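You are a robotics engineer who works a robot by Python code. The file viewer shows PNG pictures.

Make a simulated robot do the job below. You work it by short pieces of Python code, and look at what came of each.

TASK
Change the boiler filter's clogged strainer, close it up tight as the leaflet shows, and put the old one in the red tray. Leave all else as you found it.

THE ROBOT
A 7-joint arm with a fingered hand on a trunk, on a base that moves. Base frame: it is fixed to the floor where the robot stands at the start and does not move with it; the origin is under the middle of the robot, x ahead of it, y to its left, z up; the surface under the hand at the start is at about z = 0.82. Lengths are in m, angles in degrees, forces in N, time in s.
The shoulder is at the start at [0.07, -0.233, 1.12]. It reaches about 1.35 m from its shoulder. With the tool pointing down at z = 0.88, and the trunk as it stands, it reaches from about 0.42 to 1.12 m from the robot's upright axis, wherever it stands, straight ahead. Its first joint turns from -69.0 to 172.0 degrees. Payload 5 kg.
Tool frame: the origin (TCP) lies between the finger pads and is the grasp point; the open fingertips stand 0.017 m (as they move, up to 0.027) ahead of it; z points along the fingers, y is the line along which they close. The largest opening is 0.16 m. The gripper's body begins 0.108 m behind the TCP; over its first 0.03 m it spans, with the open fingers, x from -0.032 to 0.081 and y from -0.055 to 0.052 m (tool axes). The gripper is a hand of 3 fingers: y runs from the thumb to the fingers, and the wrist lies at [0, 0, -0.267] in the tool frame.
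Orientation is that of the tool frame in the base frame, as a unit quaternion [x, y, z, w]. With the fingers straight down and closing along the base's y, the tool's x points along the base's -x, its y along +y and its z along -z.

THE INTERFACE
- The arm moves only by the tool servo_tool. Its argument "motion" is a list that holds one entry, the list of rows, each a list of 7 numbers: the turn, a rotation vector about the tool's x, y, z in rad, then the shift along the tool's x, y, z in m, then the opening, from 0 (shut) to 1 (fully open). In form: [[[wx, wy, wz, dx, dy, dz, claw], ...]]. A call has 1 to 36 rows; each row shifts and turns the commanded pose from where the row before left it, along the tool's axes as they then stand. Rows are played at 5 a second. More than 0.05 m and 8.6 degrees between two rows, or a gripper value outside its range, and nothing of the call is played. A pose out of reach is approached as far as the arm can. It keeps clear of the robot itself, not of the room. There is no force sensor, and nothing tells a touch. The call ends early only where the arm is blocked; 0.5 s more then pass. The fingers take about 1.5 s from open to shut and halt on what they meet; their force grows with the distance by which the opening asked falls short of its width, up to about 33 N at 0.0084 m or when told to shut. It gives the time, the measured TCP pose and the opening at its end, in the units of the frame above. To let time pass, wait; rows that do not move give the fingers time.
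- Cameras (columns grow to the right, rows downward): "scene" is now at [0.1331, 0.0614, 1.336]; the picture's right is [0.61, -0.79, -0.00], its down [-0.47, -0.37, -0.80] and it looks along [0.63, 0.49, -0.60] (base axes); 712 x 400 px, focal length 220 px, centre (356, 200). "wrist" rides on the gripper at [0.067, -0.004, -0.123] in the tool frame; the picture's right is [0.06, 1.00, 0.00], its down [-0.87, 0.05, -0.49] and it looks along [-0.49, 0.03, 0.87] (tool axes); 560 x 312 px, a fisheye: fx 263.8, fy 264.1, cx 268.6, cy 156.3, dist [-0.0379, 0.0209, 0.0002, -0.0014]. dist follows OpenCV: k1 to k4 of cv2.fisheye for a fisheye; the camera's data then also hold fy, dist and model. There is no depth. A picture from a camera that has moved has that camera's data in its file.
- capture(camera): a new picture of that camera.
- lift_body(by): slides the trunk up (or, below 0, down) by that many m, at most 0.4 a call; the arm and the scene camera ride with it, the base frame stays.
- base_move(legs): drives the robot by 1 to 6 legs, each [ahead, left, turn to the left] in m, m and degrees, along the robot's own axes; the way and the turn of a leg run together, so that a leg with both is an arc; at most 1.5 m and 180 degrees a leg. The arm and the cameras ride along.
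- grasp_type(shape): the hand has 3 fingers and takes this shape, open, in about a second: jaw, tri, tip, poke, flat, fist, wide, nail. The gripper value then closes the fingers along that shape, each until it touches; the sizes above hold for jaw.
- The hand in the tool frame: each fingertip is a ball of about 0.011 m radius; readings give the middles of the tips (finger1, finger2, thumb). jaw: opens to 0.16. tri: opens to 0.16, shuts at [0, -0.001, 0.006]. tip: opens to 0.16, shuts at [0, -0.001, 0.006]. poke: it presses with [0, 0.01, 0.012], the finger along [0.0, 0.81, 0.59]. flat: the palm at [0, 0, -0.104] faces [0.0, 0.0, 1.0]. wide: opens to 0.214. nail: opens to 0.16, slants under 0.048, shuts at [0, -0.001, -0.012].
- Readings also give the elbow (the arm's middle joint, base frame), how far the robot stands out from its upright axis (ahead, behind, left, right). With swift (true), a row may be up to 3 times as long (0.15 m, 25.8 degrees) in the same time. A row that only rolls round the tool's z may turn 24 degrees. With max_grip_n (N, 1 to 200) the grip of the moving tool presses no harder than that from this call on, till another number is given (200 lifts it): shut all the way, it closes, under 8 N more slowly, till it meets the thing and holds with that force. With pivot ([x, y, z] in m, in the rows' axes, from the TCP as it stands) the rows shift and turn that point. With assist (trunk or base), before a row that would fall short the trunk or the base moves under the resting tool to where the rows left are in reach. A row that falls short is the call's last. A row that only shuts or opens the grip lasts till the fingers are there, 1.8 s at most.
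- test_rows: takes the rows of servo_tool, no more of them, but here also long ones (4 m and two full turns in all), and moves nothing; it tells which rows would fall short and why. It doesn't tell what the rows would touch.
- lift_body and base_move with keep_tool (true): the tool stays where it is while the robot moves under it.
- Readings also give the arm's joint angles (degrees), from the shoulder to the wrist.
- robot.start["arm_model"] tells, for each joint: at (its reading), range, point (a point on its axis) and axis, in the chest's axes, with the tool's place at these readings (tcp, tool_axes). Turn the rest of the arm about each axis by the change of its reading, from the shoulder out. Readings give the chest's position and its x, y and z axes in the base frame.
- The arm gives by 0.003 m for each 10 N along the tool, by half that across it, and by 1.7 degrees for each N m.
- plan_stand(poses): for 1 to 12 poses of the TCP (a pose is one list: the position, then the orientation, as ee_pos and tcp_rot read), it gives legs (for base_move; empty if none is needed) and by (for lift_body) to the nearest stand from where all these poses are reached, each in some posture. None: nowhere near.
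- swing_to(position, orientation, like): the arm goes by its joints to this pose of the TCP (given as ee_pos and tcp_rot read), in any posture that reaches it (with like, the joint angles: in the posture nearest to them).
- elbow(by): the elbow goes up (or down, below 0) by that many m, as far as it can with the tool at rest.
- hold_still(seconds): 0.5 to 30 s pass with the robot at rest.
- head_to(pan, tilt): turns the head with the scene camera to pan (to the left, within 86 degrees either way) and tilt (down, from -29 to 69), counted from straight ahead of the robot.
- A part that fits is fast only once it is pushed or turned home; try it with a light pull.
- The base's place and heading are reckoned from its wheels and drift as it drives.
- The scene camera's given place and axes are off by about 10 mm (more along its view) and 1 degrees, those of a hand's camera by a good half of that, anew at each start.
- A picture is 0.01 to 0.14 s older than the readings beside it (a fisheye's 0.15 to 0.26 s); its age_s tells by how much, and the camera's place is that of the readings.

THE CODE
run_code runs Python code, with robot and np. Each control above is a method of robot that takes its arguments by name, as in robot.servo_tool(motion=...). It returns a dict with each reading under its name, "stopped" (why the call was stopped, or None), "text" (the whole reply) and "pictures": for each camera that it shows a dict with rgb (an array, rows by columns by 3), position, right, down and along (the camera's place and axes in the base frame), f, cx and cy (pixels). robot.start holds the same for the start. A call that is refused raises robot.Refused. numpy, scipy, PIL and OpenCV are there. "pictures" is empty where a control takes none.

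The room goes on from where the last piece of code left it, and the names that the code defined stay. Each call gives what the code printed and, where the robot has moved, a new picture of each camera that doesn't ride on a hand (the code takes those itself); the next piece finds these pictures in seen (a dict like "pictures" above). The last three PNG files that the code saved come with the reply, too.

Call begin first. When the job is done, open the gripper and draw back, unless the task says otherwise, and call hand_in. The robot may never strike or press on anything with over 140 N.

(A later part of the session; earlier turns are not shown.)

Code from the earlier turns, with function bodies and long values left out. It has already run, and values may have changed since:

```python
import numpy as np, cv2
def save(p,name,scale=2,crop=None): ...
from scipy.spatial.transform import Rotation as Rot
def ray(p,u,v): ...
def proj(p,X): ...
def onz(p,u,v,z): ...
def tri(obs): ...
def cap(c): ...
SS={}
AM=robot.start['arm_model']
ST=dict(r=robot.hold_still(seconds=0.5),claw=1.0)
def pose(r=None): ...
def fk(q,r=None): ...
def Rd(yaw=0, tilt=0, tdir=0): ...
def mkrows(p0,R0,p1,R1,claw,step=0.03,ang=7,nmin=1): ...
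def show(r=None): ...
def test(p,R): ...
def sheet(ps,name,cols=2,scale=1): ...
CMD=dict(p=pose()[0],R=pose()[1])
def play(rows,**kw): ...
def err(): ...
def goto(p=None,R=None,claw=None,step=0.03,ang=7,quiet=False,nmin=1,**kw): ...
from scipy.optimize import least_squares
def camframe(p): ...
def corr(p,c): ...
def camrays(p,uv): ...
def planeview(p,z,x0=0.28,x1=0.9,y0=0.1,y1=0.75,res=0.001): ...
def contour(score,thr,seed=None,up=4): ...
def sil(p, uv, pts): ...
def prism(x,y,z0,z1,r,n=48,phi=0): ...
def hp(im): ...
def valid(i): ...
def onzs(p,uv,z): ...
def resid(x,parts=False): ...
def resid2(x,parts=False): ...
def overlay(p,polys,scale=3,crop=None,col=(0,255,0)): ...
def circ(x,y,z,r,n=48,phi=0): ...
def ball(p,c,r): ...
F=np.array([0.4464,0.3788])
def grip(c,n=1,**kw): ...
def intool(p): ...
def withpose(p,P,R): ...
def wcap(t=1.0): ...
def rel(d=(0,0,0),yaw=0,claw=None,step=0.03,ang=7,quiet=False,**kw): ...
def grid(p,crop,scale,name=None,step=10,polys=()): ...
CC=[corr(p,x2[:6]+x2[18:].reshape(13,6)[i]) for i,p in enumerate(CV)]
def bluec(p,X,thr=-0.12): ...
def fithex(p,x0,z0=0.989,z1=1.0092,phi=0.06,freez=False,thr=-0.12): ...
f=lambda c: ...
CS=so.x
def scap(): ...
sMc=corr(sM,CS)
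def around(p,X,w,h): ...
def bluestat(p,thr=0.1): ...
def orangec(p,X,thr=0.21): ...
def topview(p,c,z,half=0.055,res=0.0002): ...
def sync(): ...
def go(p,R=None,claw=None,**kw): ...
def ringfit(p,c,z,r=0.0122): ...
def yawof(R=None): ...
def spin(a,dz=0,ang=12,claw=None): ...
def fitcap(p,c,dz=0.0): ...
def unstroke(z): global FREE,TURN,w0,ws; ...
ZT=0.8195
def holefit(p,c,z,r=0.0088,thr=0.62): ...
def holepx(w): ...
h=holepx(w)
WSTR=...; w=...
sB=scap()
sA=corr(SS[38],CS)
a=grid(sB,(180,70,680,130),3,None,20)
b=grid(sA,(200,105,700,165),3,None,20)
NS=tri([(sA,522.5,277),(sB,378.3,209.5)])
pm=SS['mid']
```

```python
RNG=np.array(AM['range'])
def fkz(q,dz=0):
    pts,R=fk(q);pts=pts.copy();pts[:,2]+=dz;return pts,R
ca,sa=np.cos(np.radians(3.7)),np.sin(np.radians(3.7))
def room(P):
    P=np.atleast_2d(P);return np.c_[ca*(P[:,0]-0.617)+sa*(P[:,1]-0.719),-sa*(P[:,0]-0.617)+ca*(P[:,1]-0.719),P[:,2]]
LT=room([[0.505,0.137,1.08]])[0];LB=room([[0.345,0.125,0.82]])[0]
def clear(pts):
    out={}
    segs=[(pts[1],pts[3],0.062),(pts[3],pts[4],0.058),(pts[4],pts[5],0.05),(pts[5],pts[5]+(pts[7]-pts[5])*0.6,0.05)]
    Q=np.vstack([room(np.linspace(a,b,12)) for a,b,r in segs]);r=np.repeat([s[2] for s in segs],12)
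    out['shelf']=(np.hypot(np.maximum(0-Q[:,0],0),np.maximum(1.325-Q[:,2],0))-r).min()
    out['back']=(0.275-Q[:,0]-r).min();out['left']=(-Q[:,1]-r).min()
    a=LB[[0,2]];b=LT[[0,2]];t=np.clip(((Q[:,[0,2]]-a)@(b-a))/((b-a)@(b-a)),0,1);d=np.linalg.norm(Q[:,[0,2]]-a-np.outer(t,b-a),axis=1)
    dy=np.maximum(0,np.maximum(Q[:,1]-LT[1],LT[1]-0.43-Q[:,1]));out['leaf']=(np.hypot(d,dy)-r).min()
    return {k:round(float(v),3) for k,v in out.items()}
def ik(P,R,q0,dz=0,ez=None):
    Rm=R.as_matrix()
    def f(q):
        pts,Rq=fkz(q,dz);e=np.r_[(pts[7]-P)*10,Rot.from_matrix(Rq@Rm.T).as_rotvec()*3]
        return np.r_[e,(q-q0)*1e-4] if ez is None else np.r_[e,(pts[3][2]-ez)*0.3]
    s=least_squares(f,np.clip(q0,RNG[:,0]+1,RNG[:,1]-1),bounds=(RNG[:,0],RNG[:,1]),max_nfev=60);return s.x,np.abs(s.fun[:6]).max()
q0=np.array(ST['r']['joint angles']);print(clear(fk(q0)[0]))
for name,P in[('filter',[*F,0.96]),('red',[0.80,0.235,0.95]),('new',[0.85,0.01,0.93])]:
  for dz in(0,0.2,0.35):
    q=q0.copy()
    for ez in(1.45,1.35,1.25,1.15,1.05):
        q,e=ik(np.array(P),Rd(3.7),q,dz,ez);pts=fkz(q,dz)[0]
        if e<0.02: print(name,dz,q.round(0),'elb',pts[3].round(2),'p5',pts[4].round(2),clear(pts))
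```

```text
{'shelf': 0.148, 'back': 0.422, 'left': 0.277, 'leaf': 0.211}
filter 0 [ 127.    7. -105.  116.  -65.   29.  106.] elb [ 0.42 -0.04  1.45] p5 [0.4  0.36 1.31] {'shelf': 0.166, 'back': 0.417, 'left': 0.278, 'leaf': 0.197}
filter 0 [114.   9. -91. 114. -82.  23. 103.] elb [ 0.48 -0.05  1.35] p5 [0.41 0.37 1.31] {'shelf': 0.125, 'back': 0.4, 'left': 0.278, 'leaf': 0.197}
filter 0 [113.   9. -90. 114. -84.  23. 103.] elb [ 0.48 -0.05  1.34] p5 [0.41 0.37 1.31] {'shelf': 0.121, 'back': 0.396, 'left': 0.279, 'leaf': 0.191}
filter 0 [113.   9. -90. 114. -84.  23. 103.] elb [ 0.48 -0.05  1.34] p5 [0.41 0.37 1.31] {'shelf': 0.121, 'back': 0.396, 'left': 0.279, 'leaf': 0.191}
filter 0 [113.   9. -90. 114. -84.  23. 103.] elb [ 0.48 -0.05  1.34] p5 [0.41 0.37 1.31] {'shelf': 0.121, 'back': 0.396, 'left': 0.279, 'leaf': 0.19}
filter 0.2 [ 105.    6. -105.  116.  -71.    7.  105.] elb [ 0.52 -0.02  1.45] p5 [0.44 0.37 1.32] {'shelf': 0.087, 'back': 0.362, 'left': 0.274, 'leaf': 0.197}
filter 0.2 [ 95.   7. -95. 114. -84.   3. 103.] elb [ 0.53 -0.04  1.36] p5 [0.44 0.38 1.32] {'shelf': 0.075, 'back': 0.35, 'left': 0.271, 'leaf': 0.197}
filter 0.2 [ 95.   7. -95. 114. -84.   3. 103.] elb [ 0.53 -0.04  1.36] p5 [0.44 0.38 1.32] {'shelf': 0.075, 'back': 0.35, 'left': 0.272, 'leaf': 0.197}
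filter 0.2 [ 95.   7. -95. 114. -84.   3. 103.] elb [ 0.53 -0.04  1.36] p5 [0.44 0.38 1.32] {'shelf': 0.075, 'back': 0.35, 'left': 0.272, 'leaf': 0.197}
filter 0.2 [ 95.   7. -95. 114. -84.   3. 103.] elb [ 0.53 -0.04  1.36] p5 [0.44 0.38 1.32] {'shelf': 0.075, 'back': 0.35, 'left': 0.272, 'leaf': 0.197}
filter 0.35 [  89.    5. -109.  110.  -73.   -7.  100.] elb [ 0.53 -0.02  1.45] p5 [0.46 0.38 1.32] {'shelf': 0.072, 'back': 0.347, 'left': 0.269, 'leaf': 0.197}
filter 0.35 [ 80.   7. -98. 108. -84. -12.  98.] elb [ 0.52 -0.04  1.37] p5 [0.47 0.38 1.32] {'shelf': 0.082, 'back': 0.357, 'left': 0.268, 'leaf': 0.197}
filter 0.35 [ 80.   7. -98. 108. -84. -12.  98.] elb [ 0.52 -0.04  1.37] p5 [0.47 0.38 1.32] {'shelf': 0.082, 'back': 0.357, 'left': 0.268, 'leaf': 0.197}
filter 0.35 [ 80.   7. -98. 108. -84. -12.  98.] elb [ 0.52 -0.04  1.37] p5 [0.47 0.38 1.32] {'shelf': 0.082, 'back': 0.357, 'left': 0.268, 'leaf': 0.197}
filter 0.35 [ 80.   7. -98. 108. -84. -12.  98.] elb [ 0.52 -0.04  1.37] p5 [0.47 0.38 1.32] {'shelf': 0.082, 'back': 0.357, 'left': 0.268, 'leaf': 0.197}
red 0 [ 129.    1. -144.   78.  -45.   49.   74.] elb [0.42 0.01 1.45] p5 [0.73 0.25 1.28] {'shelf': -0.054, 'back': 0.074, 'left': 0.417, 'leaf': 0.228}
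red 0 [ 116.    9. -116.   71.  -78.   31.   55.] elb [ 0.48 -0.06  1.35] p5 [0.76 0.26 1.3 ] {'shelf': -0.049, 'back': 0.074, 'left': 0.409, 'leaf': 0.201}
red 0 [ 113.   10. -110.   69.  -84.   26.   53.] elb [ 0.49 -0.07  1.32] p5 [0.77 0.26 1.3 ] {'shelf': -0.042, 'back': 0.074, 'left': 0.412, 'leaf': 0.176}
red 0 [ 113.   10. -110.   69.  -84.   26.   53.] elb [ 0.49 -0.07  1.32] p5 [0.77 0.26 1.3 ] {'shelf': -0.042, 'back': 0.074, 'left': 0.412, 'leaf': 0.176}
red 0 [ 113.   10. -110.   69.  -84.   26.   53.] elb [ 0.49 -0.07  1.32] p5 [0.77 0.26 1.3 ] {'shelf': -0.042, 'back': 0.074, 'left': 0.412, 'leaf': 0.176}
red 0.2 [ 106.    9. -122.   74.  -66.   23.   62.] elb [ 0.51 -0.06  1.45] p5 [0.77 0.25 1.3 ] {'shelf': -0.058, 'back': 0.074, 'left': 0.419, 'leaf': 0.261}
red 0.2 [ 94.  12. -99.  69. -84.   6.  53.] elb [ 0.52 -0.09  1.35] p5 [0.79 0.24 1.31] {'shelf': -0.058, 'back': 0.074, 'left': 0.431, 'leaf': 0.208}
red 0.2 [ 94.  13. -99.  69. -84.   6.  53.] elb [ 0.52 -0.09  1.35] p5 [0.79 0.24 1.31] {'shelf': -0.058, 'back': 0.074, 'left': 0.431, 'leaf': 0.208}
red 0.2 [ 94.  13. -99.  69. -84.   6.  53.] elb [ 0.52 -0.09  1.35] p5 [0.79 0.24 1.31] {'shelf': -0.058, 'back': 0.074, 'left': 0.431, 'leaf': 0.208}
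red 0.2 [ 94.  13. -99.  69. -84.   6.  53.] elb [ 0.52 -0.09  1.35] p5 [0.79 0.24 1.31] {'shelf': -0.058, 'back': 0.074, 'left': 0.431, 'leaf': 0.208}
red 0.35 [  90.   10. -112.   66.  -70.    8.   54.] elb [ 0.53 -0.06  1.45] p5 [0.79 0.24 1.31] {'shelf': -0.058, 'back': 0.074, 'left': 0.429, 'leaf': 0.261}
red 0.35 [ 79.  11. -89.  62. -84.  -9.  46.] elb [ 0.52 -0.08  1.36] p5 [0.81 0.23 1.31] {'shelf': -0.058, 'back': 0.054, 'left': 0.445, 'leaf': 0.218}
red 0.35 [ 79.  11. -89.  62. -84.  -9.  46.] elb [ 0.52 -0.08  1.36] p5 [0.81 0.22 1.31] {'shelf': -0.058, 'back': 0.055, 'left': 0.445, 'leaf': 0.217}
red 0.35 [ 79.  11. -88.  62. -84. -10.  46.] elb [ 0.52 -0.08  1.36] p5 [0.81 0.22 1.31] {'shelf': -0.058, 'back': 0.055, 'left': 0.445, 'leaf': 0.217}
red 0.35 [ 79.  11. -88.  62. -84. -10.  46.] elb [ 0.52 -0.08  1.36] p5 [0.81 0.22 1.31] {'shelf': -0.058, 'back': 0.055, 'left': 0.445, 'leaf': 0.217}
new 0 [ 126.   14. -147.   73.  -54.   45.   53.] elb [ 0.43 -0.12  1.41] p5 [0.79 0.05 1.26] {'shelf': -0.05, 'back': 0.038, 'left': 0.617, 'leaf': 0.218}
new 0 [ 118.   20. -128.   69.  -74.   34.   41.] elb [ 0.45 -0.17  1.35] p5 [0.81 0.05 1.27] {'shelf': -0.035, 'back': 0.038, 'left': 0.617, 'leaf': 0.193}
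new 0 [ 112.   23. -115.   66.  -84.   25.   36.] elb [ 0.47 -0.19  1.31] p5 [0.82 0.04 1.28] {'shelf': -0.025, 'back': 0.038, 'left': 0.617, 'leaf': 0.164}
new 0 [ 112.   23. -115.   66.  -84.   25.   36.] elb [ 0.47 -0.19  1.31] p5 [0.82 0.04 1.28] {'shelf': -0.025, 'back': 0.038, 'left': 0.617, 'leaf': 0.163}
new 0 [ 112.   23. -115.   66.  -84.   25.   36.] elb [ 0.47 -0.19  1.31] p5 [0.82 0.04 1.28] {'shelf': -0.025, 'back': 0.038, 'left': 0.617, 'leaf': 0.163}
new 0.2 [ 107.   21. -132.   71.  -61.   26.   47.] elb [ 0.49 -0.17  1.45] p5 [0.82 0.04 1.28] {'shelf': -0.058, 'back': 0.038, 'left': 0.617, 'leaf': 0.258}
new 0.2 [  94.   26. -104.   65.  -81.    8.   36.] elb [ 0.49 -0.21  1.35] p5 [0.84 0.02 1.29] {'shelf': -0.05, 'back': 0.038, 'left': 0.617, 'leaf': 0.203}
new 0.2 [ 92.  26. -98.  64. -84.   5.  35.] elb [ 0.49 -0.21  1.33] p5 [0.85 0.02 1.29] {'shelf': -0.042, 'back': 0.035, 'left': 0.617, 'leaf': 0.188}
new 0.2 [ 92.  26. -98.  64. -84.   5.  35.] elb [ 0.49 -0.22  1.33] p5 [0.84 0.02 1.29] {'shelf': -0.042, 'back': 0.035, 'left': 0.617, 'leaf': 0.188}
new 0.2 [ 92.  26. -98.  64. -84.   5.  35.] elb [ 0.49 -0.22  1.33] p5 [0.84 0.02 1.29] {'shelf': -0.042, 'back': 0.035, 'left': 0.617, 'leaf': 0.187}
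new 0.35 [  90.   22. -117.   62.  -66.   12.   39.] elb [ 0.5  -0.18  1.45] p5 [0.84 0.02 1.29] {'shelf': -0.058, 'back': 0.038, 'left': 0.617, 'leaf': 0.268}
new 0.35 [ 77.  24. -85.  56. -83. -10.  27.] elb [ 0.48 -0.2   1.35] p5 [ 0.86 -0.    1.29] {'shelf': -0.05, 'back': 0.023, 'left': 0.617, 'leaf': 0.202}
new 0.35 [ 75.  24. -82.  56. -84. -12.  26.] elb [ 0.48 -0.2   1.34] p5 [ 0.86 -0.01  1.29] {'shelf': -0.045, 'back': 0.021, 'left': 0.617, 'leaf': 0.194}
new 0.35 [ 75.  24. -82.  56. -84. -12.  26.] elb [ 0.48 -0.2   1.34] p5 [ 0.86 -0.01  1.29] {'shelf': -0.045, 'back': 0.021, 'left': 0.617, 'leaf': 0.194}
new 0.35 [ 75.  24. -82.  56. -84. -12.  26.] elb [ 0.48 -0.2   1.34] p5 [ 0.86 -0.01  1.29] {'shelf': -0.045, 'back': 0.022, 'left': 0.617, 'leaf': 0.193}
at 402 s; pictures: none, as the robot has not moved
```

```python
rng=np.random.default_rng(0)
import time;t0=time.time()
for name,P in[('red',[0.79,0.235,0.97]),('new',[0.85,0.01,0.95])]:
  for dz in(-0.3,-0.15,0,0.2):
    res=[]
    for k in range(10):
        q,e=ik(np.array(P),Rd(3.7),rng.uniform(RNG[:,0],RNG[:,1]),dz,rng.uniform(0.9,1.35));pts=fkz(q,dz)[0]
        if e<0.02:c=clear(pts);res.append((min(c['shelf'],c['leaf']),q.round(0),pts[3].round(2),c))
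    res.sort(key=lambda a:-a[0])
    for r_ in res[:2]: print(name,dz,*r_)
for name,P in[('red',[0.80,0.235,0.95]),('new',[0.85,0.01,0.93])]:
  for tilt in(15,25,35,45):
    q=q0.copy()
    for ez in(1.5,1.4,1.3):
        q,e=ik(np.array(P),Rd(3.7,tilt,3.7),q,0,ez);pts=fkz(q,0)[0]
        if e<0.02: print(name,tilt,q.round(0),'elb',pts[3].round(2),'p5',pts[4].round(2),clear(pts))
print(time.time()-t0)
```

```text
red -0.15 -0.034 [ 131.    2. -129.   65.  -78.   52.   49.] [0.41 0.   1.32] {'shelf': -0.034, 'back': 0.084, 'left': 0.388, 'leaf': 0.173}
red -0.15 -0.034 [ 129.    3. -124.   63.  -84.   47.   46.] [ 0.42 -0.01  1.3 ] {'shelf': -0.034, 'back': 0.084, 'left': 0.388, 'leaf': 0.164}
red 0 -0.058 [ 115.   10. -110.   71.  -84.   28.   54.] [ 0.48 -0.07  1.34] {'shelf': -0.058, 'back': 0.084, 'left': 0.41, 'leaf': 0.193}
red 0 -0.058 [ 115.   10. -110.   71.  -84.   28.   54.] [ 0.48 -0.07  1.34] {'shelf': -0.058, 'back': 0.084, 'left': 0.41, 'leaf': 0.193}
new -0.15 -0.013 [ 127.   13. -134.   57.  -84.   48.   28.] [ 0.42 -0.11  1.28] {'shelf': -0.013, 'back': 0.038, 'left': 0.603, 'leaf': 0.144}
new -0.15 -0.013 [ 127.   13. -134.   57.  -84.   48.   28.] [ 0.42 -0.11  1.28] {'shelf': -0.013, 'back': 0.038, 'left': 0.603, 'leaf': 0.143}
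new 0 -0.041 [ 114.   22. -117.   65.  -84.   28.   36.] [ 0.46 -0.18  1.32] {'shelf': -0.041, 'back': 0.038, 'left': 0.617, 'leaf': 0.18}
new 0 -0.041 [ 114.   22. -117.   65.  -84.   28.   36.] [ 0.46 -0.18  1.32] {'shelf': -0.041, 'back': 0.038, 'left': 0.617, 'leaf': 0.18}
new 0.2 -0.058 [  94.   26. -100.   65.  -84.    7.   36.] [ 0.49 -0.22  1.35] {'shelf': -0.058, 'back': 0.037, 'left': 0.617, 'leaf': 0.206}
new 0.2 -0.058 [107. -23. 129.  70.  65.  25. 129.] [0.48 0.19 1.45] {'shelf': -0.058, 'back': 0.037, 'left': 0.458, 'leaf': 0.271}
red 15 [ 136.    2. -147.   91.  -33.   30.   85.] elb [ 0.38 -0.    1.5 ] p5 [0.66 0.23 1.27] {'shelf': -0.026, 'back': 0.101, 'left': 0.433, 'leaf': 0.206}
red 15 [ 123.   13. -122.   87.  -62.   18.   71.] elb [ 0.45 -0.1   1.4 ] p5 [0.68 0.24 1.29] {'shelf': -0.035, 'back': 0.101, 'left': 0.427, 'leaf': 0.205}
red 15 [ 110.   17. -101.   84.  -81.    6.   63.] elb [ 0.48 -0.14  1.3 ] p5 [0.7  0.23 1.3 ] {'shelf': -0.03, 'back': 0.101, 'left': 0.432, 'leaf': 0.158}
red 25 [ 136.    5. -143.   98.  -36.   15.   87.] elb [ 0.38 -0.03  1.5 ] p5 [0.63 0.23 1.26] {'shelf': 0.002, 'back': 0.119, 'left': 0.435, 'leaf': 0.18}
red 25 [ 123.   16. -120.   95.  -60.    5.   75.] elb [ 0.44 -0.13  1.4 ] p5 [0.64 0.23 1.27] {'shelf': -0.008, 'back': 0.119, 'left': 0.435, 'leaf': 0.181}
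red 25 [ 110.   20. -101.   93.  -76.   -4.   69.] elb [ 0.48 -0.16  1.3 ] p5 [0.65 0.22 1.28] {'shelf': -0.013, 'back': 0.119, 'left': 0.439, 'leaf': 0.156}
red 35 [ 136.    7. -142.  104.  -37.    0.   89.] elb [ 0.38 -0.05  1.5 ] p5 [0.59 0.22 1.25] {'shelf': 0.037, 'back': 0.135, 'left': 0.437, 'leaf': 0.139}
red 35 [ 123.   18. -121.  102.  -57.   -8.   79.] elb [ 0.44 -0.14  1.4 ] p5 [0.6  0.22 1.25] {'shelf': 0.028, 'back': 0.135, 'left': 0.439, 'leaf': 0.139}
red 35 [ 111.   22. -103.  100.  -72.  -16.   74.] elb [ 0.47 -0.18  1.3 ] p5 [0.62 0.22 1.26] {'shelf': 0.018, 'back': 0.135, 'left': 0.444, 'leaf': 0.139}
red 45 [ 136.    6. -142.  109.  -37.  -14.   92.] elb [ 0.38 -0.04  1.5 ] p5 [0.56 0.22 1.22] {'shelf': 0.073, 'back': 0.149, 'left': 0.436, 'leaf': 0.099}
red 45 [ 123.   18. -123.  108.  -55.  -21.   83.] elb [ 0.43 -0.15  1.4 ] p5 [0.57 0.22 1.22] {'shelf': 0.066, 'back': 0.149, 'left': 0.441, 'leaf': 0.099}
red 45 [ 111.   23. -105.  106.  -69.  -27.   78.] elb [ 0.47 -0.19  1.3 ] p5 [0.58 0.21 1.23] {'shelf': 0.06, 'back': 0.149, 'left': 0.445, 'leaf': 0.099}
new 15 [ 131.   20. -147.   88.  -42.   26.   63.] elb [ 0.39 -0.18  1.44] p5 [0.72 0.02 1.26] {'shelf': -0.026, 'back': 0.066, 'left': 0.617, 'leaf': 0.2}
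new 15 [ 126.   25. -135.   86.  -54.   21.   57.] elb [ 0.41 -0.22  1.4 ] p5 [0.73 0.02 1.27] {'shelf': -0.024, 'back': 0.066, 'left': 0.617, 'leaf': 0.194}
new 15 [ 113.   32. -111.   83.  -74.    9.   48.] elb [ 0.43 -0.27  1.3 ] p5 [0.75 0.01 1.27] {'shelf': -0.014, 'back': 0.066, 'left': 0.617, 'leaf': 0.154}
new 25 [ 133.   23. -147.   96.  -38.   12.   66.] elb [ 0.37 -0.21  1.45] p5 [0.68 0.01 1.25] {'shelf': -0.001, 'back': 0.083, 'left': 0.617, 'leaf': 0.174}
new 25 [ 127.   29. -135.   95.  -49.    8.   61.] elb [ 0.39 -0.26  1.4 ] p5 [0.69 0.01 1.25] {'shelf': -0.0, 'back': 0.083, 'left': 0.617, 'leaf': 0.171}
new 25 [ 114.   36. -112.   92.  -66.   -1.   53.] elb [ 0.41 -0.31  1.3 ] p5 [ 0.7  -0.    1.26] {'shelf': 0.006, 'back': 0.083, 'left': 0.617, 'leaf': 0.143}
new 35 [ 133.   26. -147.  102.  -35.   -2.   68.] elb [ 0.36 -0.23  1.45] p5 [ 0.65 -0.    1.23] {'shelf': 0.032, 'back': 0.099, 'left': 0.617, 'leaf': 0.139}
new 35 [ 128.   32. -137.  102.  -44.   -5.   63.] elb [ 0.37 -0.28  1.4 ] p5 [ 0.65 -0.01  1.23] {'shelf': 0.032, 'back': 0.099, 'left': 0.617, 'leaf': 0.139}
new 35 [ 116.   39. -115.  100.  -59.  -11.   56.] elb [ 0.39 -0.33  1.3 ] p5 [ 0.66 -0.01  1.23] {'shelf': 0.034, 'back': 0.099, 'left': 0.617, 'leaf': 0.123}
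new 45 [ 133.   29. -147.  108.  -31.  -16.   67.] elb [ 0.36 -0.26  1.44] p5 [ 0.62 -0.02  1.2 ] {'shelf': 0.07, 'back': 0.114, 'left': 0.617, 'leaf': 0.097}
new 45 [ 129.   33. -140.  107.  -37.  -18.   64.] elb [ 0.36 -0.29  1.4 ] p5 [ 0.62 -0.02  1.2 ] {'shelf': 0.071, 'back': 0.114, 'left': 0.617, 'leaf': 0.098}
new 45 [ 117.   42. -119.  106.  -51.  -23.   57.] elb [ 0.37 -0.35  1.3 ] p5 [ 0.62 -0.02  1.2 ] {'shelf': 0.072, 'back': 0.114, 'left': 0.617, 'leaf': 0.093}
13.077015161514282
at 402 s; pictures: none, as the robot has not moved
```

```python
from scipy.ndimage import map_coordinates
from scipy.optimize import minimize
def rimfit(p,c,z,r=0.0277,d=0.003,rad=0.006,both=True):
    g=np.log(cv2.GaussianBlur(p['rgb'].astype(np.float32).mean(2),(0,0),0.6)+8)
    def I(x,y,rr,zz):
        uv=proj(p,circ(x,y,zz,rr,90));return map_coordinates(g,[uv[:,1],uv[:,0]],order=1,mode='nearest')
    def sc(x,zz=z):
        a=I(x[0],x[1],r,zz);return -np.mean(np.clip(a-I(x[0],x[1],r-d,zz),-.3,.3)+both*0.5*np.clip(a-I(x[0],x[1],r+d,zz),-.3,.3))
    t=np.arange(-rad,rad+1e-9,0.001);best=min(((sc([c[0]+a,c[1]+b]),c[0]+a,c[1]+b) for a in t for b in t))
    s=minimize(lambda x:sc(x/1000),np.array(best[1:])*1000,method='Nelder-Mead',options=dict(xatol=0.02,fatol=1e-5,initial_simplex=np.array(best[1:])*1000+np.array([[0,0],[.5,0],[0,.5]])))
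    return s.x/1000,round(-s.fun,3)
print(rimfit(WSTR,F,0.957))
go([*F,0.995],Rd(3.7),0.55,step=0.015);w=wcap();c,q_=rimfit(w,F,0.957);print(c,q_,w['ee'][0])
sync();rel([*(c-w['ee'][0][:2]),0.957-w['ee'][0][2]],step=0.01)
w0=wcap();c,q_=rimfit(w0,F,0.957);print(c,q_,w0['ee'][0],w0['raw']['position'])
robot.head_to(pan=20,tilt=36);s=scap()
grid(w0,(160,30,400,240),4,'a.png',20,polys=[circ(*c,0.957,0.0277),circ(*F,0.938,0.037)])
grid(s,around(s,[*F,0.95],40,40),9,'b.png')
```

```text
(array([0.444 , 0.3795]), np.float64(0.359))
t 403.7 p [0.4478 0.3808 0.9958] yaw 3.7 z [-0.0021  0.0039 -1.    ] gap 0.0891 q [130.3, 8.0, -103.9, 114.7, -65.0, 32.6, 105.5] elb [0.3991, -0.0402, 1.4756]
   err mm [1.4 2.  0.8] deg [ 0.23  0.12 -0.03]
[0.4428 0.3798] 0.337 [0.4479 0.3808 0.9958]
t 406.0 p [0.4426 0.3787 0.9558] yaw 3.7 z [-0.0021  0.0039 -1.    ] gap 0.0891 q [127.7, 7.4, -105.2, 116.9, -63.5, 28.6, 107.6] elb [0.4149, -0.0386, 1.4577]
   err mm [-0.2 -1.1 -1.2] deg [-0. -0. -0.]
[0.4448 0.3795] 0.307 [0.4429 0.3788 0.9557] [0.3759 0.3685 1.0788]
at 408 s; pictures: scene, a.png, b.png
```

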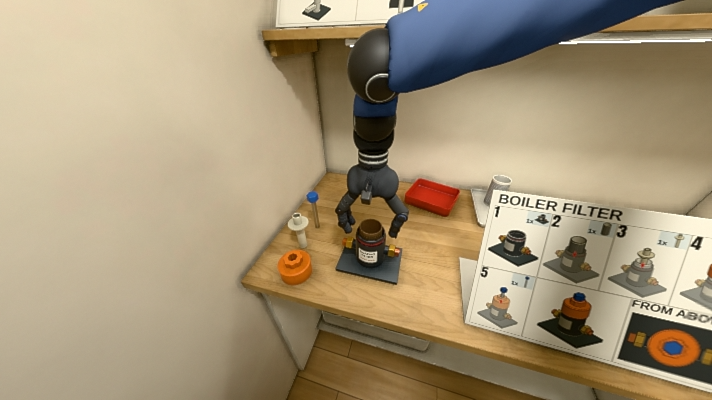

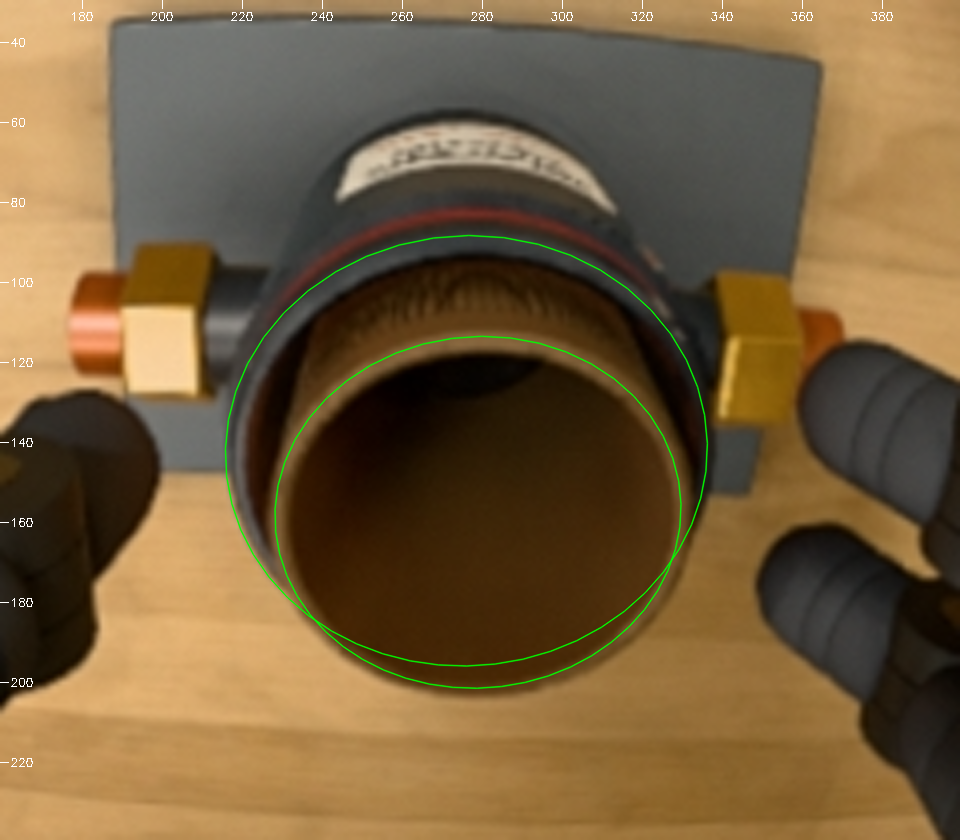

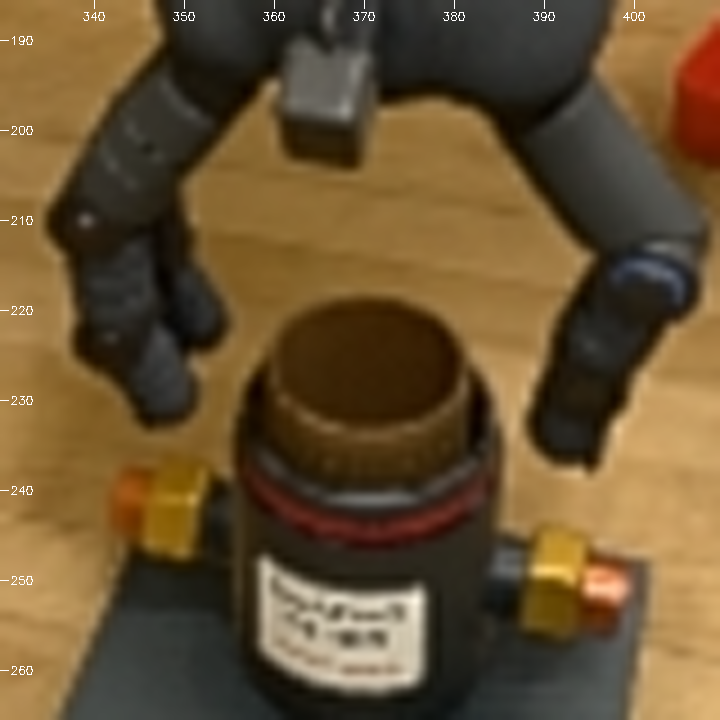

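```python
WOLDSEAT=w0
rel([0.0018,0.0005,0.0005],quiet=True)
grip(0,2,max_grip_n=10);w1=wcap();print(ST['r']['fingertips'],rimfit(w1,F,0.957),w1['ee'][0]);ZG_OLD=w1['ee'][0][2]
sync();rel([0,0,0.015],step=0.003);w2=wcap();s=scap();print(rimfit(w2,F,0.972),w2['ee'][0])
sheet([p['rgb'][40:240,170:390] for p in(w1,w2)],'a.png',2,3)
grid(s,around(s,[*F,0.95],40,40),9,'b.png')
```

```text
[[0.0147, 0.0349, 0.0057], [-0.0154, 0.0372, 0.0068], [-0.0002, -0.0354, 0.0045]] (array([0.4462, 0.3812]), np.float64(0.334)) [0.445  0.3793 0.956 ]
t 413.5 p [0.4473 0.3803 0.9731] yaw 3.7 z [-0.0021  0.0039 -1.    ] gap 0.0498 q [128.5, 7.6, -104.6, 115.8, -64.2, 30.1, 106.6] elb [0.4124, -0.0388, 1.4628]
   err mm [2.3 1.  2.1] deg [-0. -0. -0.]
(array([0.4496, 0.3827]), np.float64(0.315)) [0.4472 0.3803 0.973 ]
at 415 s; pictures: scene, a.png, b.png
```

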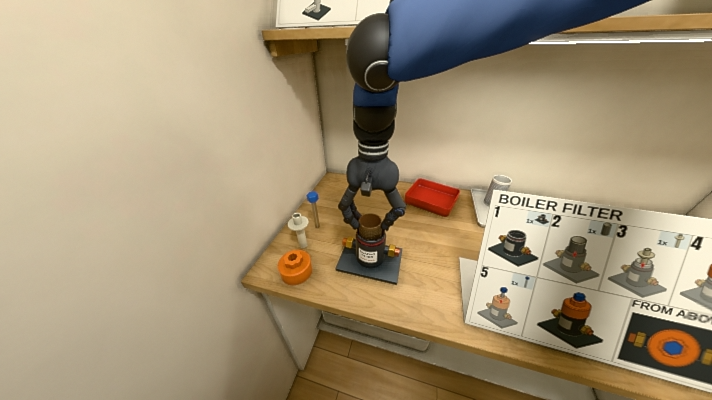

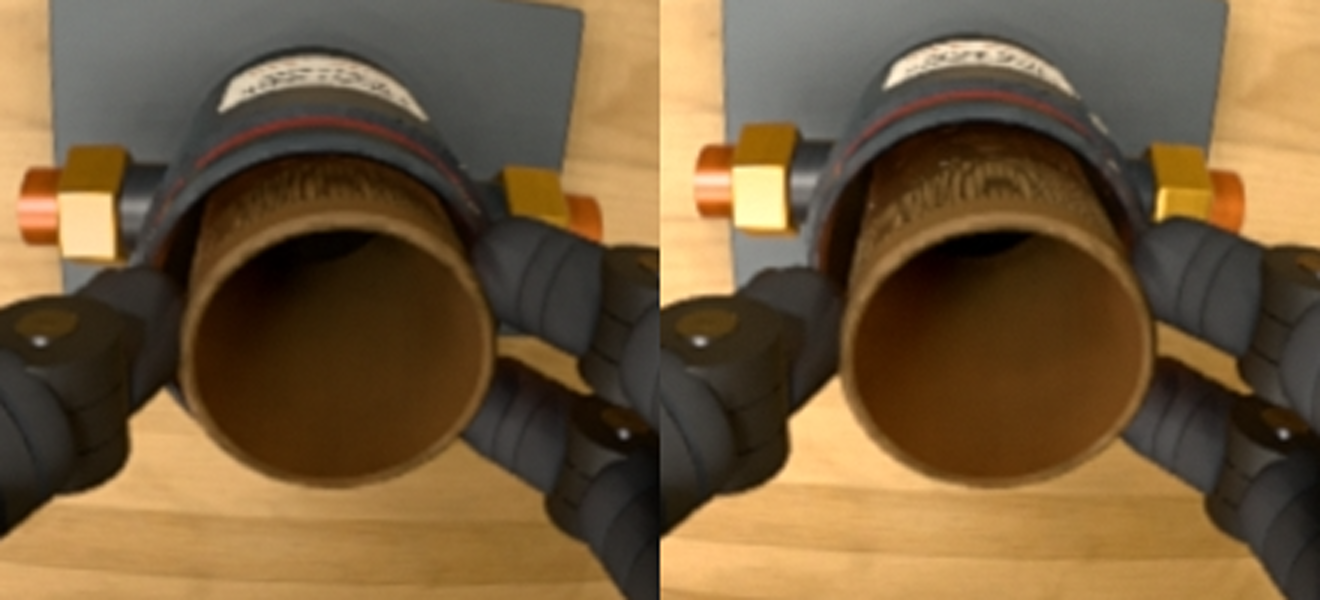

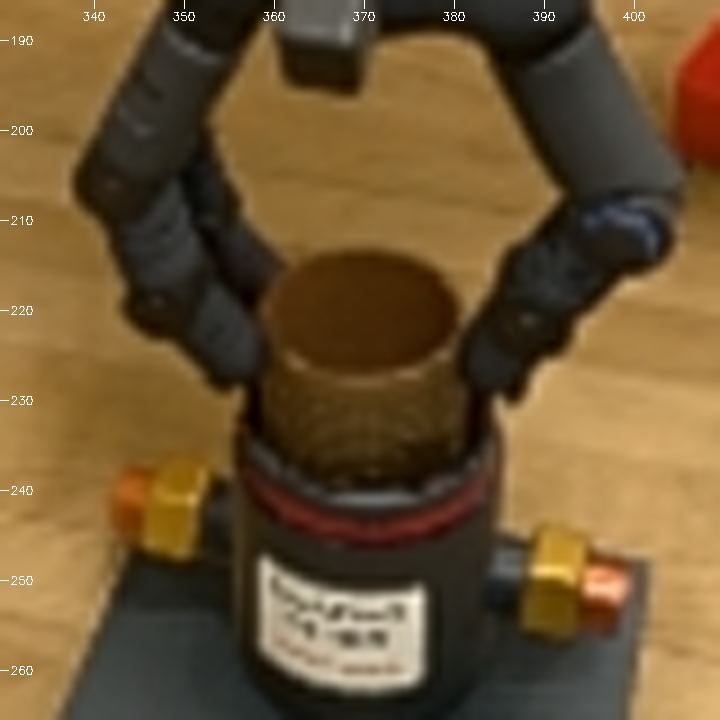

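```python
rel([-0.002,-0.002,0.05],step=0.006);rel([0,0,0.07],step=0.008)
w=wcap();robot.head_to(pan=20,tilt=30);s=scap();P=w['ee'][0];c,q_=rimfit(w,P[:2],P[2]+0.001);print(c,q_,P)
grid(s,around(s,[*F,0.99],45,70),8,'b.png',polys=[circ(*c,P[2]+0.001,0.029),circ(*c,P[2]+0.001-0.11,0.029)])
grid(w,(160,20,400,230),4,'a.png',20,polys=[circ(*c,P[2]+0.001-0.11,0.029)])
```

```text
t 416.6 p [0.4439 0.3762 1.0225] yaw 3.7 z [-0.0021  0.0039 -1.    ] gap 0.0498 q [132.0, 8.7, -102.8, 114.5, -65.8, 34.8, 105.1] elb [0.3891, -0.0451, 1.4893]
   err mm [ 0.9 -1.1  1.5] deg [-0. -0. -0.]
t 418.8 p [0.4448 0.3783 1.0939] yaw 3.7 z [-0.0021  0.0039 -1.    ] gap 0.0498 q [136.6, 9.2, -101.0, 110.8, -68.7, 41.5, 101.6] elb [0.3579, -0.0505, 1.5229]
   err mm [1.8 1.  2.9] deg [-0. -0. -0.]
[0.4463 0.38  ] 0.273 [0.4449 0.3783 1.0936]
at 421 s; pictures: scene, b.png, a.png
```

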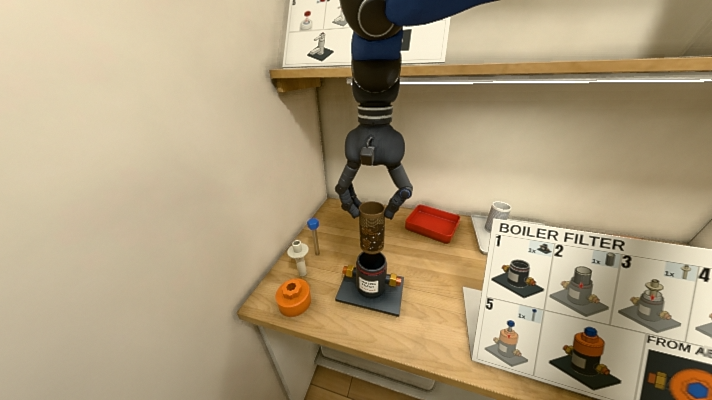

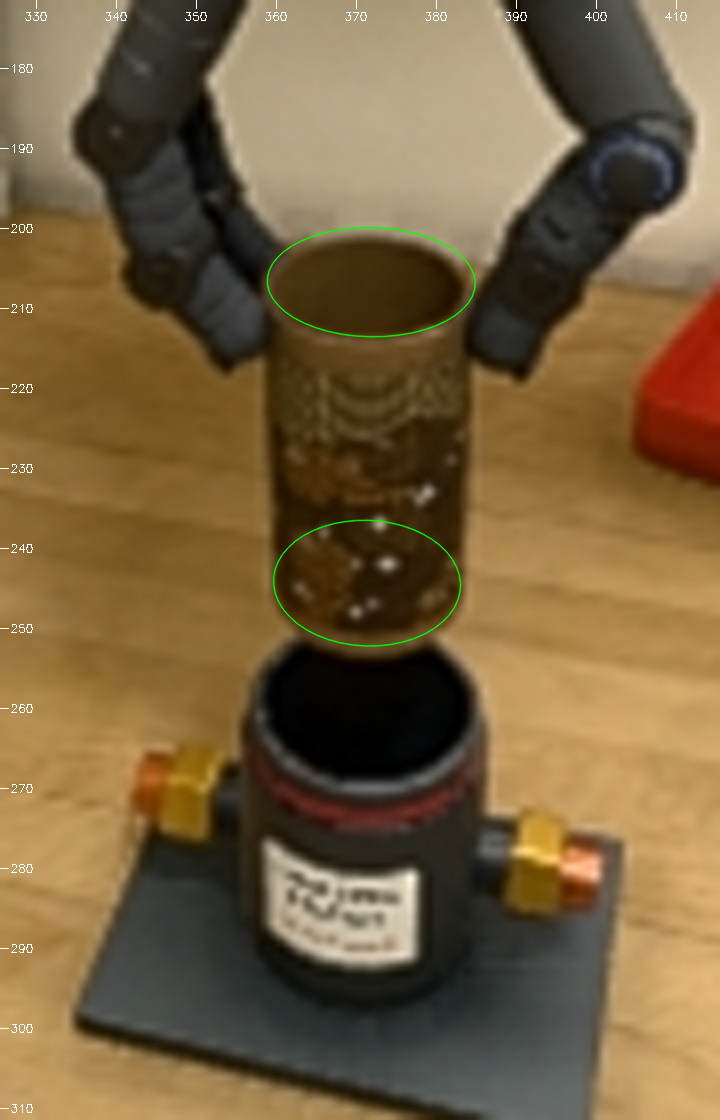

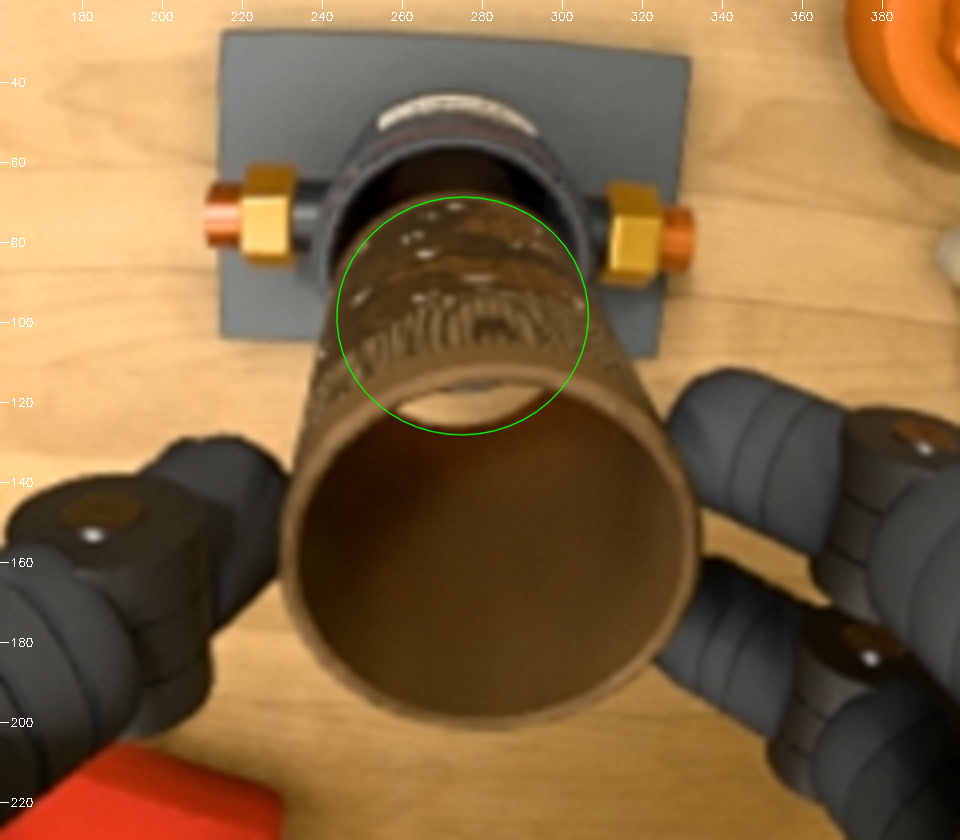

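```python
G=np.array([0.55,0.255]);LS=0.111
def arm(): print('   clear',clear(fk(ST['r']['joint angles'])[0]))
go([0.50,0.29,1.08],Rd(3.7),step=0.02);arm()
go([*G,1.04],Rd(3.7),step=0.02);arm()
go([*G,0.944],Rd(3.7),step=0.015);arm()
robot.head_to(pan=5,tilt=35)
grip(0,1,max_grip_n=6);w=wcap(0.6);sync();ws=[w];print(w['ee'][0])
def rimtool(w,dz=0.001):
    P,R=w['ee'];c,q_=rimfit(w,P[:2],P[2]+dz);return (R.inv().apply([*(c-P[:2]),dz])*1000).round(2)
for dz in(-0.008,-0.003,-0.002,-0.002):
    rel([0,0,dz],step=0.0015,quiet=True);w=wcap(0.6);ws.append(w);print(round(CMD['p'][2],4),w['ee'][0],w['raw']['position'][2],rimtool(w))
sheet([p['rgb'][30:230,190:370] for p in ws[1:]],'a.png',4,2.2)
s=scap();grid(s,around(s,[*G,0.9],50,50),7,'b.png',polys=[circ(*G,ZT,0.029)])
```

```text
t 422.6 p [0.499  0.289  1.0781] yaw 3.7 z [ 0.0001 -0.002  -1.    ] gap 0.0493 q [136.7, 16.3, -107.6, 112.1, -69.4, 39.8, 92.4] elb [0.3528, -0.1227, 1.5096]
   err mm [-1.  -1.  -1.9] deg [-0.11 -0.   -0.03]
   clear {'shelf': 0.1, 'back': 0.374, 'left': 0.366, 'leaf': 0.135}
t 423.9 p [0.5511 0.2541 1.0416] yaw 3.7 z [-0.0019 -0.0021 -1.    ] gap 0.0493 q [134.1, 17.7, -112.4, 109.4, -68.9, 36.7, 86.5] elb [0.3672, -0.1346, 1.4899]
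   err mm [ 1.1 -0.9  1.6] deg [-0.12  0.11 -0.03]
   clear {'shelf': 0.051, 'back': 0.325, 'left': 0.396, 'leaf': 0.093}
t 425.7 p [0.5503 0.2558 0.9419] yaw 4.1 z [ 0.0061 -0.0018 -1.    ] gap 0.0493 q [127.3, 17.4, -114.3, 113.2, -65.0, 27.3, 90.1] elb [0.4118, -0.1319, 1.4385]
   err mm [ 0.3  0.8 -2.1] deg [-0.1  -0.35  0.43]
   clear {'shelf': 0.091, 'back': 0.326, 'left': 0.4, 'leaf': 0.076}
[0.5504 0.2559 0.9421]
0.9341 [0.5481 0.257  0.9357] 1.0566 [-1.31  1.62 -1.  ]
0.9311 [0.5517 0.2554 0.9341] 1.0551 [-1.41  0.89 -0.99]
0.9291 [0.5498 0.2566 0.9307] 1.0531 [-1.39  0.87 -0.99]
0.9271 [0.5502 0.256  0.9297] 1.0512 [-1.4   0.86 -0.99]
at 434 s; pictures: scene, a.png, b.png
```

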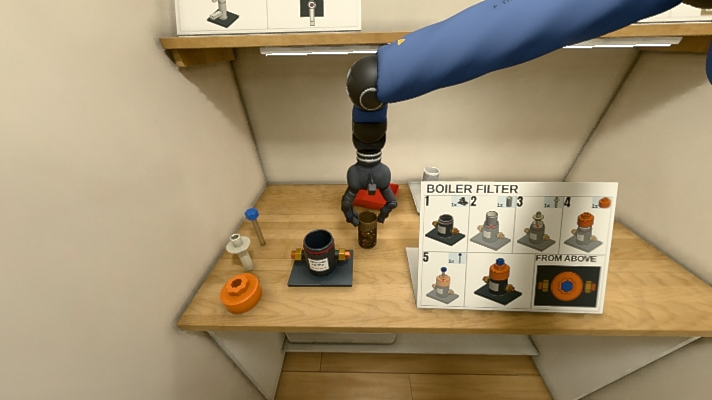

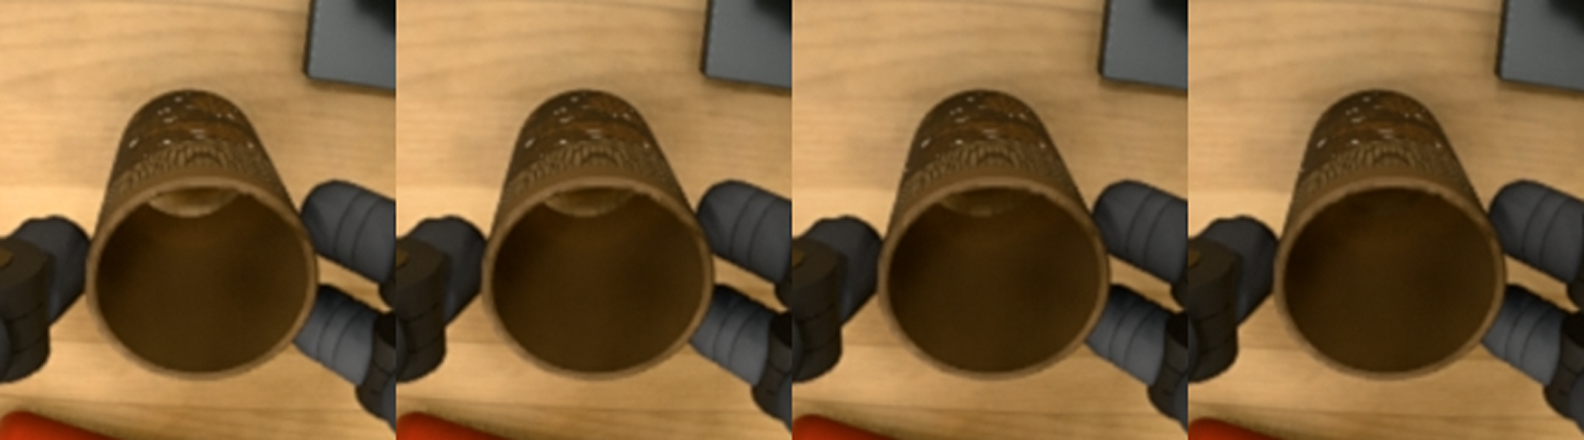

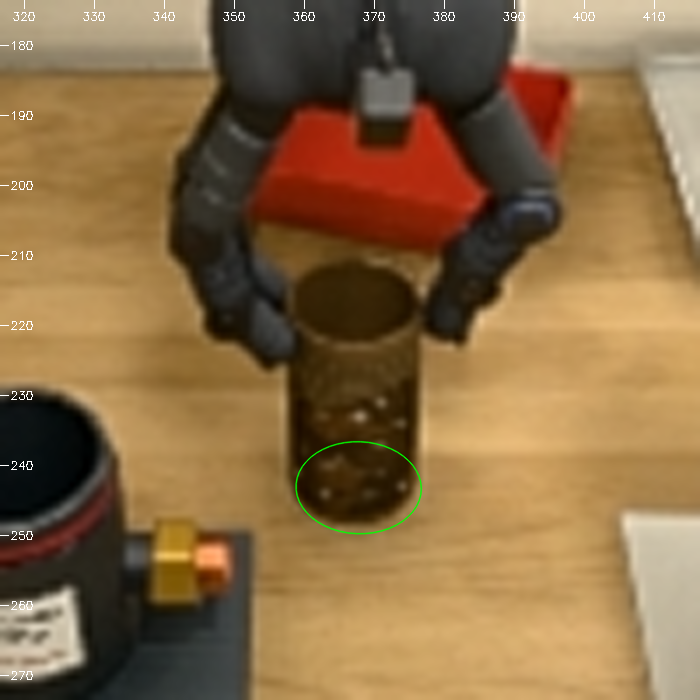

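```python
rel([0,0,-0.002],step=0.001,quiet=True);w=wcap(0.6);print(round(CMD['p'][2],4),w['ee'][0],w['raw']['position'][2],rimtool(w));ZC=w['ee'][0][2]
play([[0,0,0,0,0,0,c] for c in(0.3,0.35,0.4,0.45,0.5,0.5)]);w=wcap(0.8);print(rimtool(w),w['ee'][0])
GO=rimfit(w,G,ZC+0.001)[0];print(GO)
rel([0,0,0.05],step=0.012)
go([0.49,0.30,1.01],Rd(3.7),step=0.02)
spin(180,ang=12);show();arm()
print(test([0.50,0.25,0.97],Rd(183.7,45,3.7)))
```

```text
0.9251 [0.5497 0.2547 0.9265] 1.0489 [-1.39  0.87 -0.99]
[-1.3  -0.29 -0.99] [0.5497 0.2547 0.9266]
[0.5513 0.2551]
t 440.2 p [0.5508 0.2571 0.9779] yaw 4.2 z [ 0.006   0.0002 -1.    ] gap 0.0795 q [129.8, 17.6, -113.6, 112.0, -66.1, 30.5, 88.9] elb [0.3959, -0.1353, 1.4568]
   err mm [0.4 1.2 2.8] deg [0.11 0.   0.11]
t 441.7 p [0.4887 0.3032 1.012 ] yaw 3.6 z [ 0.  0. -1.] gap 0.0795 q [131.8, 15.0, -107.5, 115.4, -66.9, 33.5, 97.4] elb [0.3849, -0.1097, 1.4769]
   err mm [-1.3  3.2  2. ] deg [ 0.   -0.   -0.15]
t 445.2 p [0.4901 0.3008 1.0088] yaw -176.4 z [ 0.0001 -0.002  -1.    ] gap 0.0795 q [144.4, 9.7, -123.7, 116.9, -46.0, 38.3, -77.4] elb [0.3098, -0.0622, 1.5604]
   clear {'shelf': 0.115, 'back': 0.383, 'left': 0.359, 'leaf': 0.118}
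every row is in reach
fingertips at the last pose, as now bent (base frame): [[0.517, 0.2, 0.976], [0.495, 0.199, 0.956], [0.499, 0.301, 0.967]]
at 445 s; pictures: scene
```

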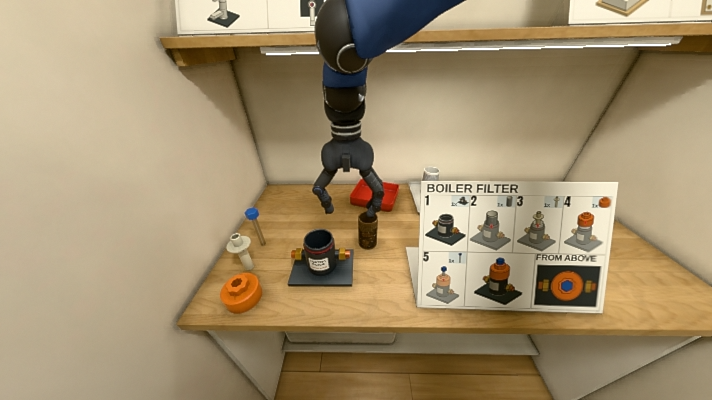

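```python
R45=Rd(183.7,45,3.7);ZT45=R45.apply([0,0,1]);ZS=0.9275
TG=np.array([*GO,0.892])-0.006*ZT45
go([0.485,0.265,1.0],R45,0.58,ang=5);arm()
go(TG-0.075*ZT45,R45,step=0.015);arm()
w=wcap();c,q_=rimfit(w,GO,ZS);print(c,q_)
grid(w,(100,0,460,312),3,'a.png',20,polys=[circ(*c,ZS,0.0277),circ(*c,ZT,0.029)])
```

```text
t 447.8 p [0.4835 0.2667 1.0004] yaw -176.6 z [ 0.7045  0.0498 -0.7079] gap 0.0924 q [151.0, 3.3, -120.8, 142.7, -56.5, -14.3, -51.4] elb [0.2566, 0.0008, 1.603]
   err mm [-1.5  1.7  0.4] deg [0.31 0.09 0.03]
   clear {'shelf': 0.294, 'back': 0.467, 'left': 0.374, 'leaf': 0.101}
t 449.0 p [0.496  0.2492 0.9491] yaw -176.1 z [ 0.7046  0.0458 -0.7081] gap 0.0924 q [145.7, 1.0, -125.3, 143.4, -57.0, -21.8, -50.1] elb [0.3018, 0.0251, 1.5749]
   err mm [ 1.9 -2.2 -0.2] deg [-0.09  0.07  0.11]
   clear {'shelf': 0.299, 'back': 0.456, 'left': 0.381, 'leaf': 0.069}
[0.5538 0.2564] 0.251
at 450 s; pictures: scene, a.png
```

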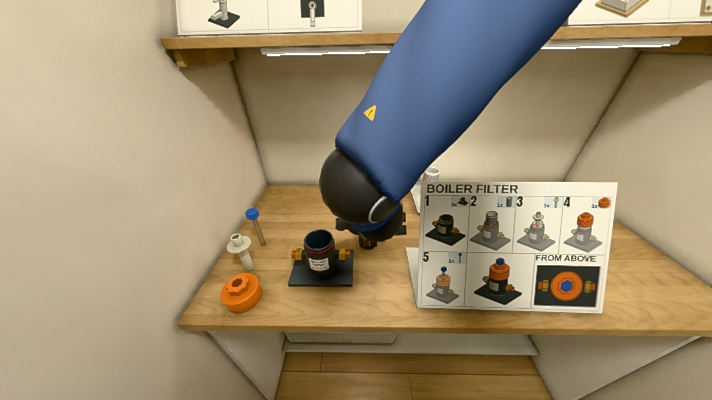

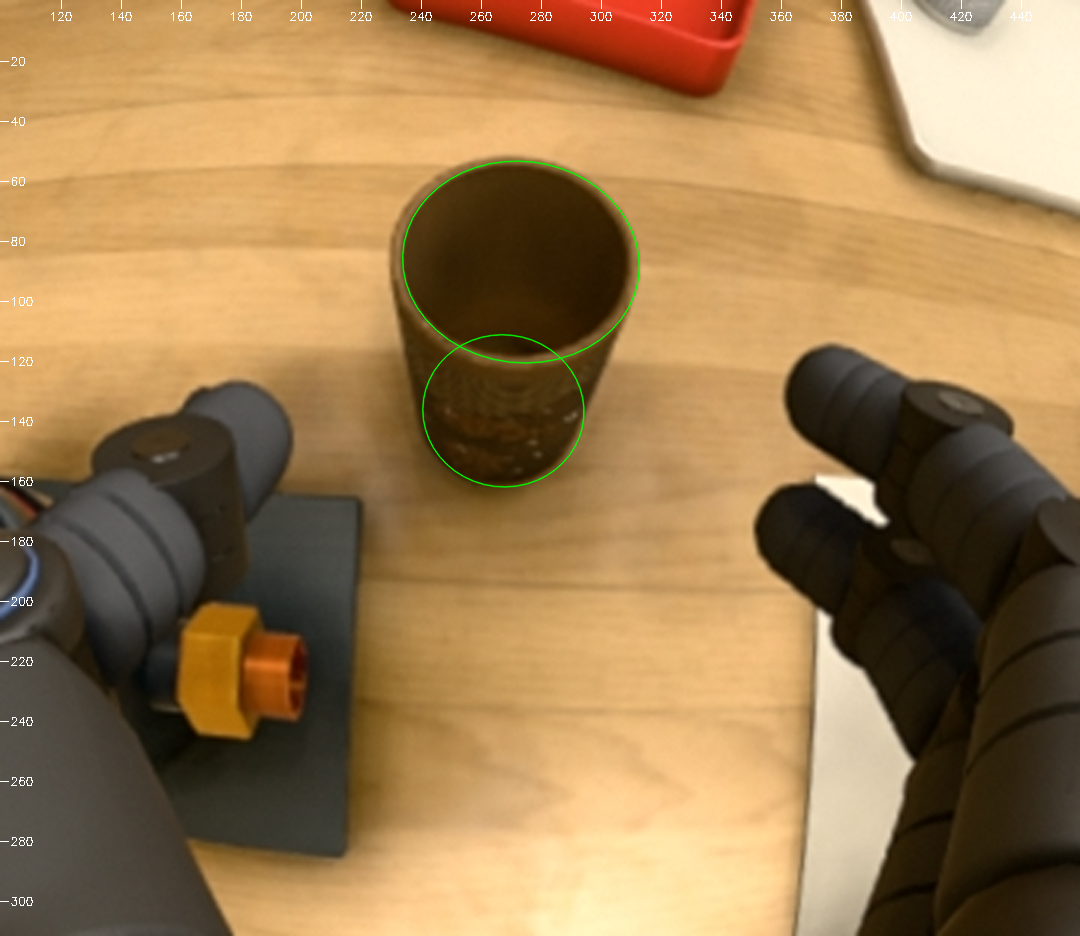

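```python
TG=np.array([0.553,0.257,0.892])-0.006*ZT45
go(TG,R45,step=0.012);w=wcap();c,q_=rimfit(w,GO,ZS,both=False);print(c,q_,w['ee'][0]+0.006*ZT45)
d=c-(w['ee'][0]+0.006*ZT45)[:2];sync()
if np.linalg.norm(d)<0.006:
    rel([*d,0],quiet=True)
    w0=wcap(0.6);grip(0,2,max_grip_n=10);w1=wcap();print(ST['r']['fingertips'],w1['ee'][0]);ZG=w1['ee'][0][2]
    sync();rel([0,0,0.015],step=0.004);w2=wcap()
    sheet([p['rgb'][0:240,150:410] for p in(w0,w1,w2)],'a.png',3,2)
```

```text
t 451.9 p [0.5497 0.2563 0.8965] yaw -176.1 z [ 0.7046  0.0458 -0.7081] gap 0.0924 q [138.0, 0.0, -130.5, 137.3, -55.7, -27.7, -55.2] elb [0.358, 0.0322, 1.521]
   err mm [ 0.9 -0.4  0.3] deg [-0.09  0.07  0.11]
[0.5543 0.2561] 0.3 [0.554  0.2565 0.8922]
[[0.0141, 0.0372, 0.0071], [-0.0151, 0.0372, 0.0065], [-0.0003, -0.0371, 0.0049]] [0.5489 0.2551 0.8963]
t 458.4 p [0.5475 0.2562 0.9092] yaw -176.1 z [ 0.7046  0.0458 -0.7081] gap 0.0504 q [139.8, 0.6, -130.1, 137.5, -54.9, -26.1, -56.0] elb [0.3476, 0.0229, 1.5313]
   err mm [-1.4  1.1 -2.1] deg [0. 0. 0.]
at 459 s; pictures: scene, a.png
```

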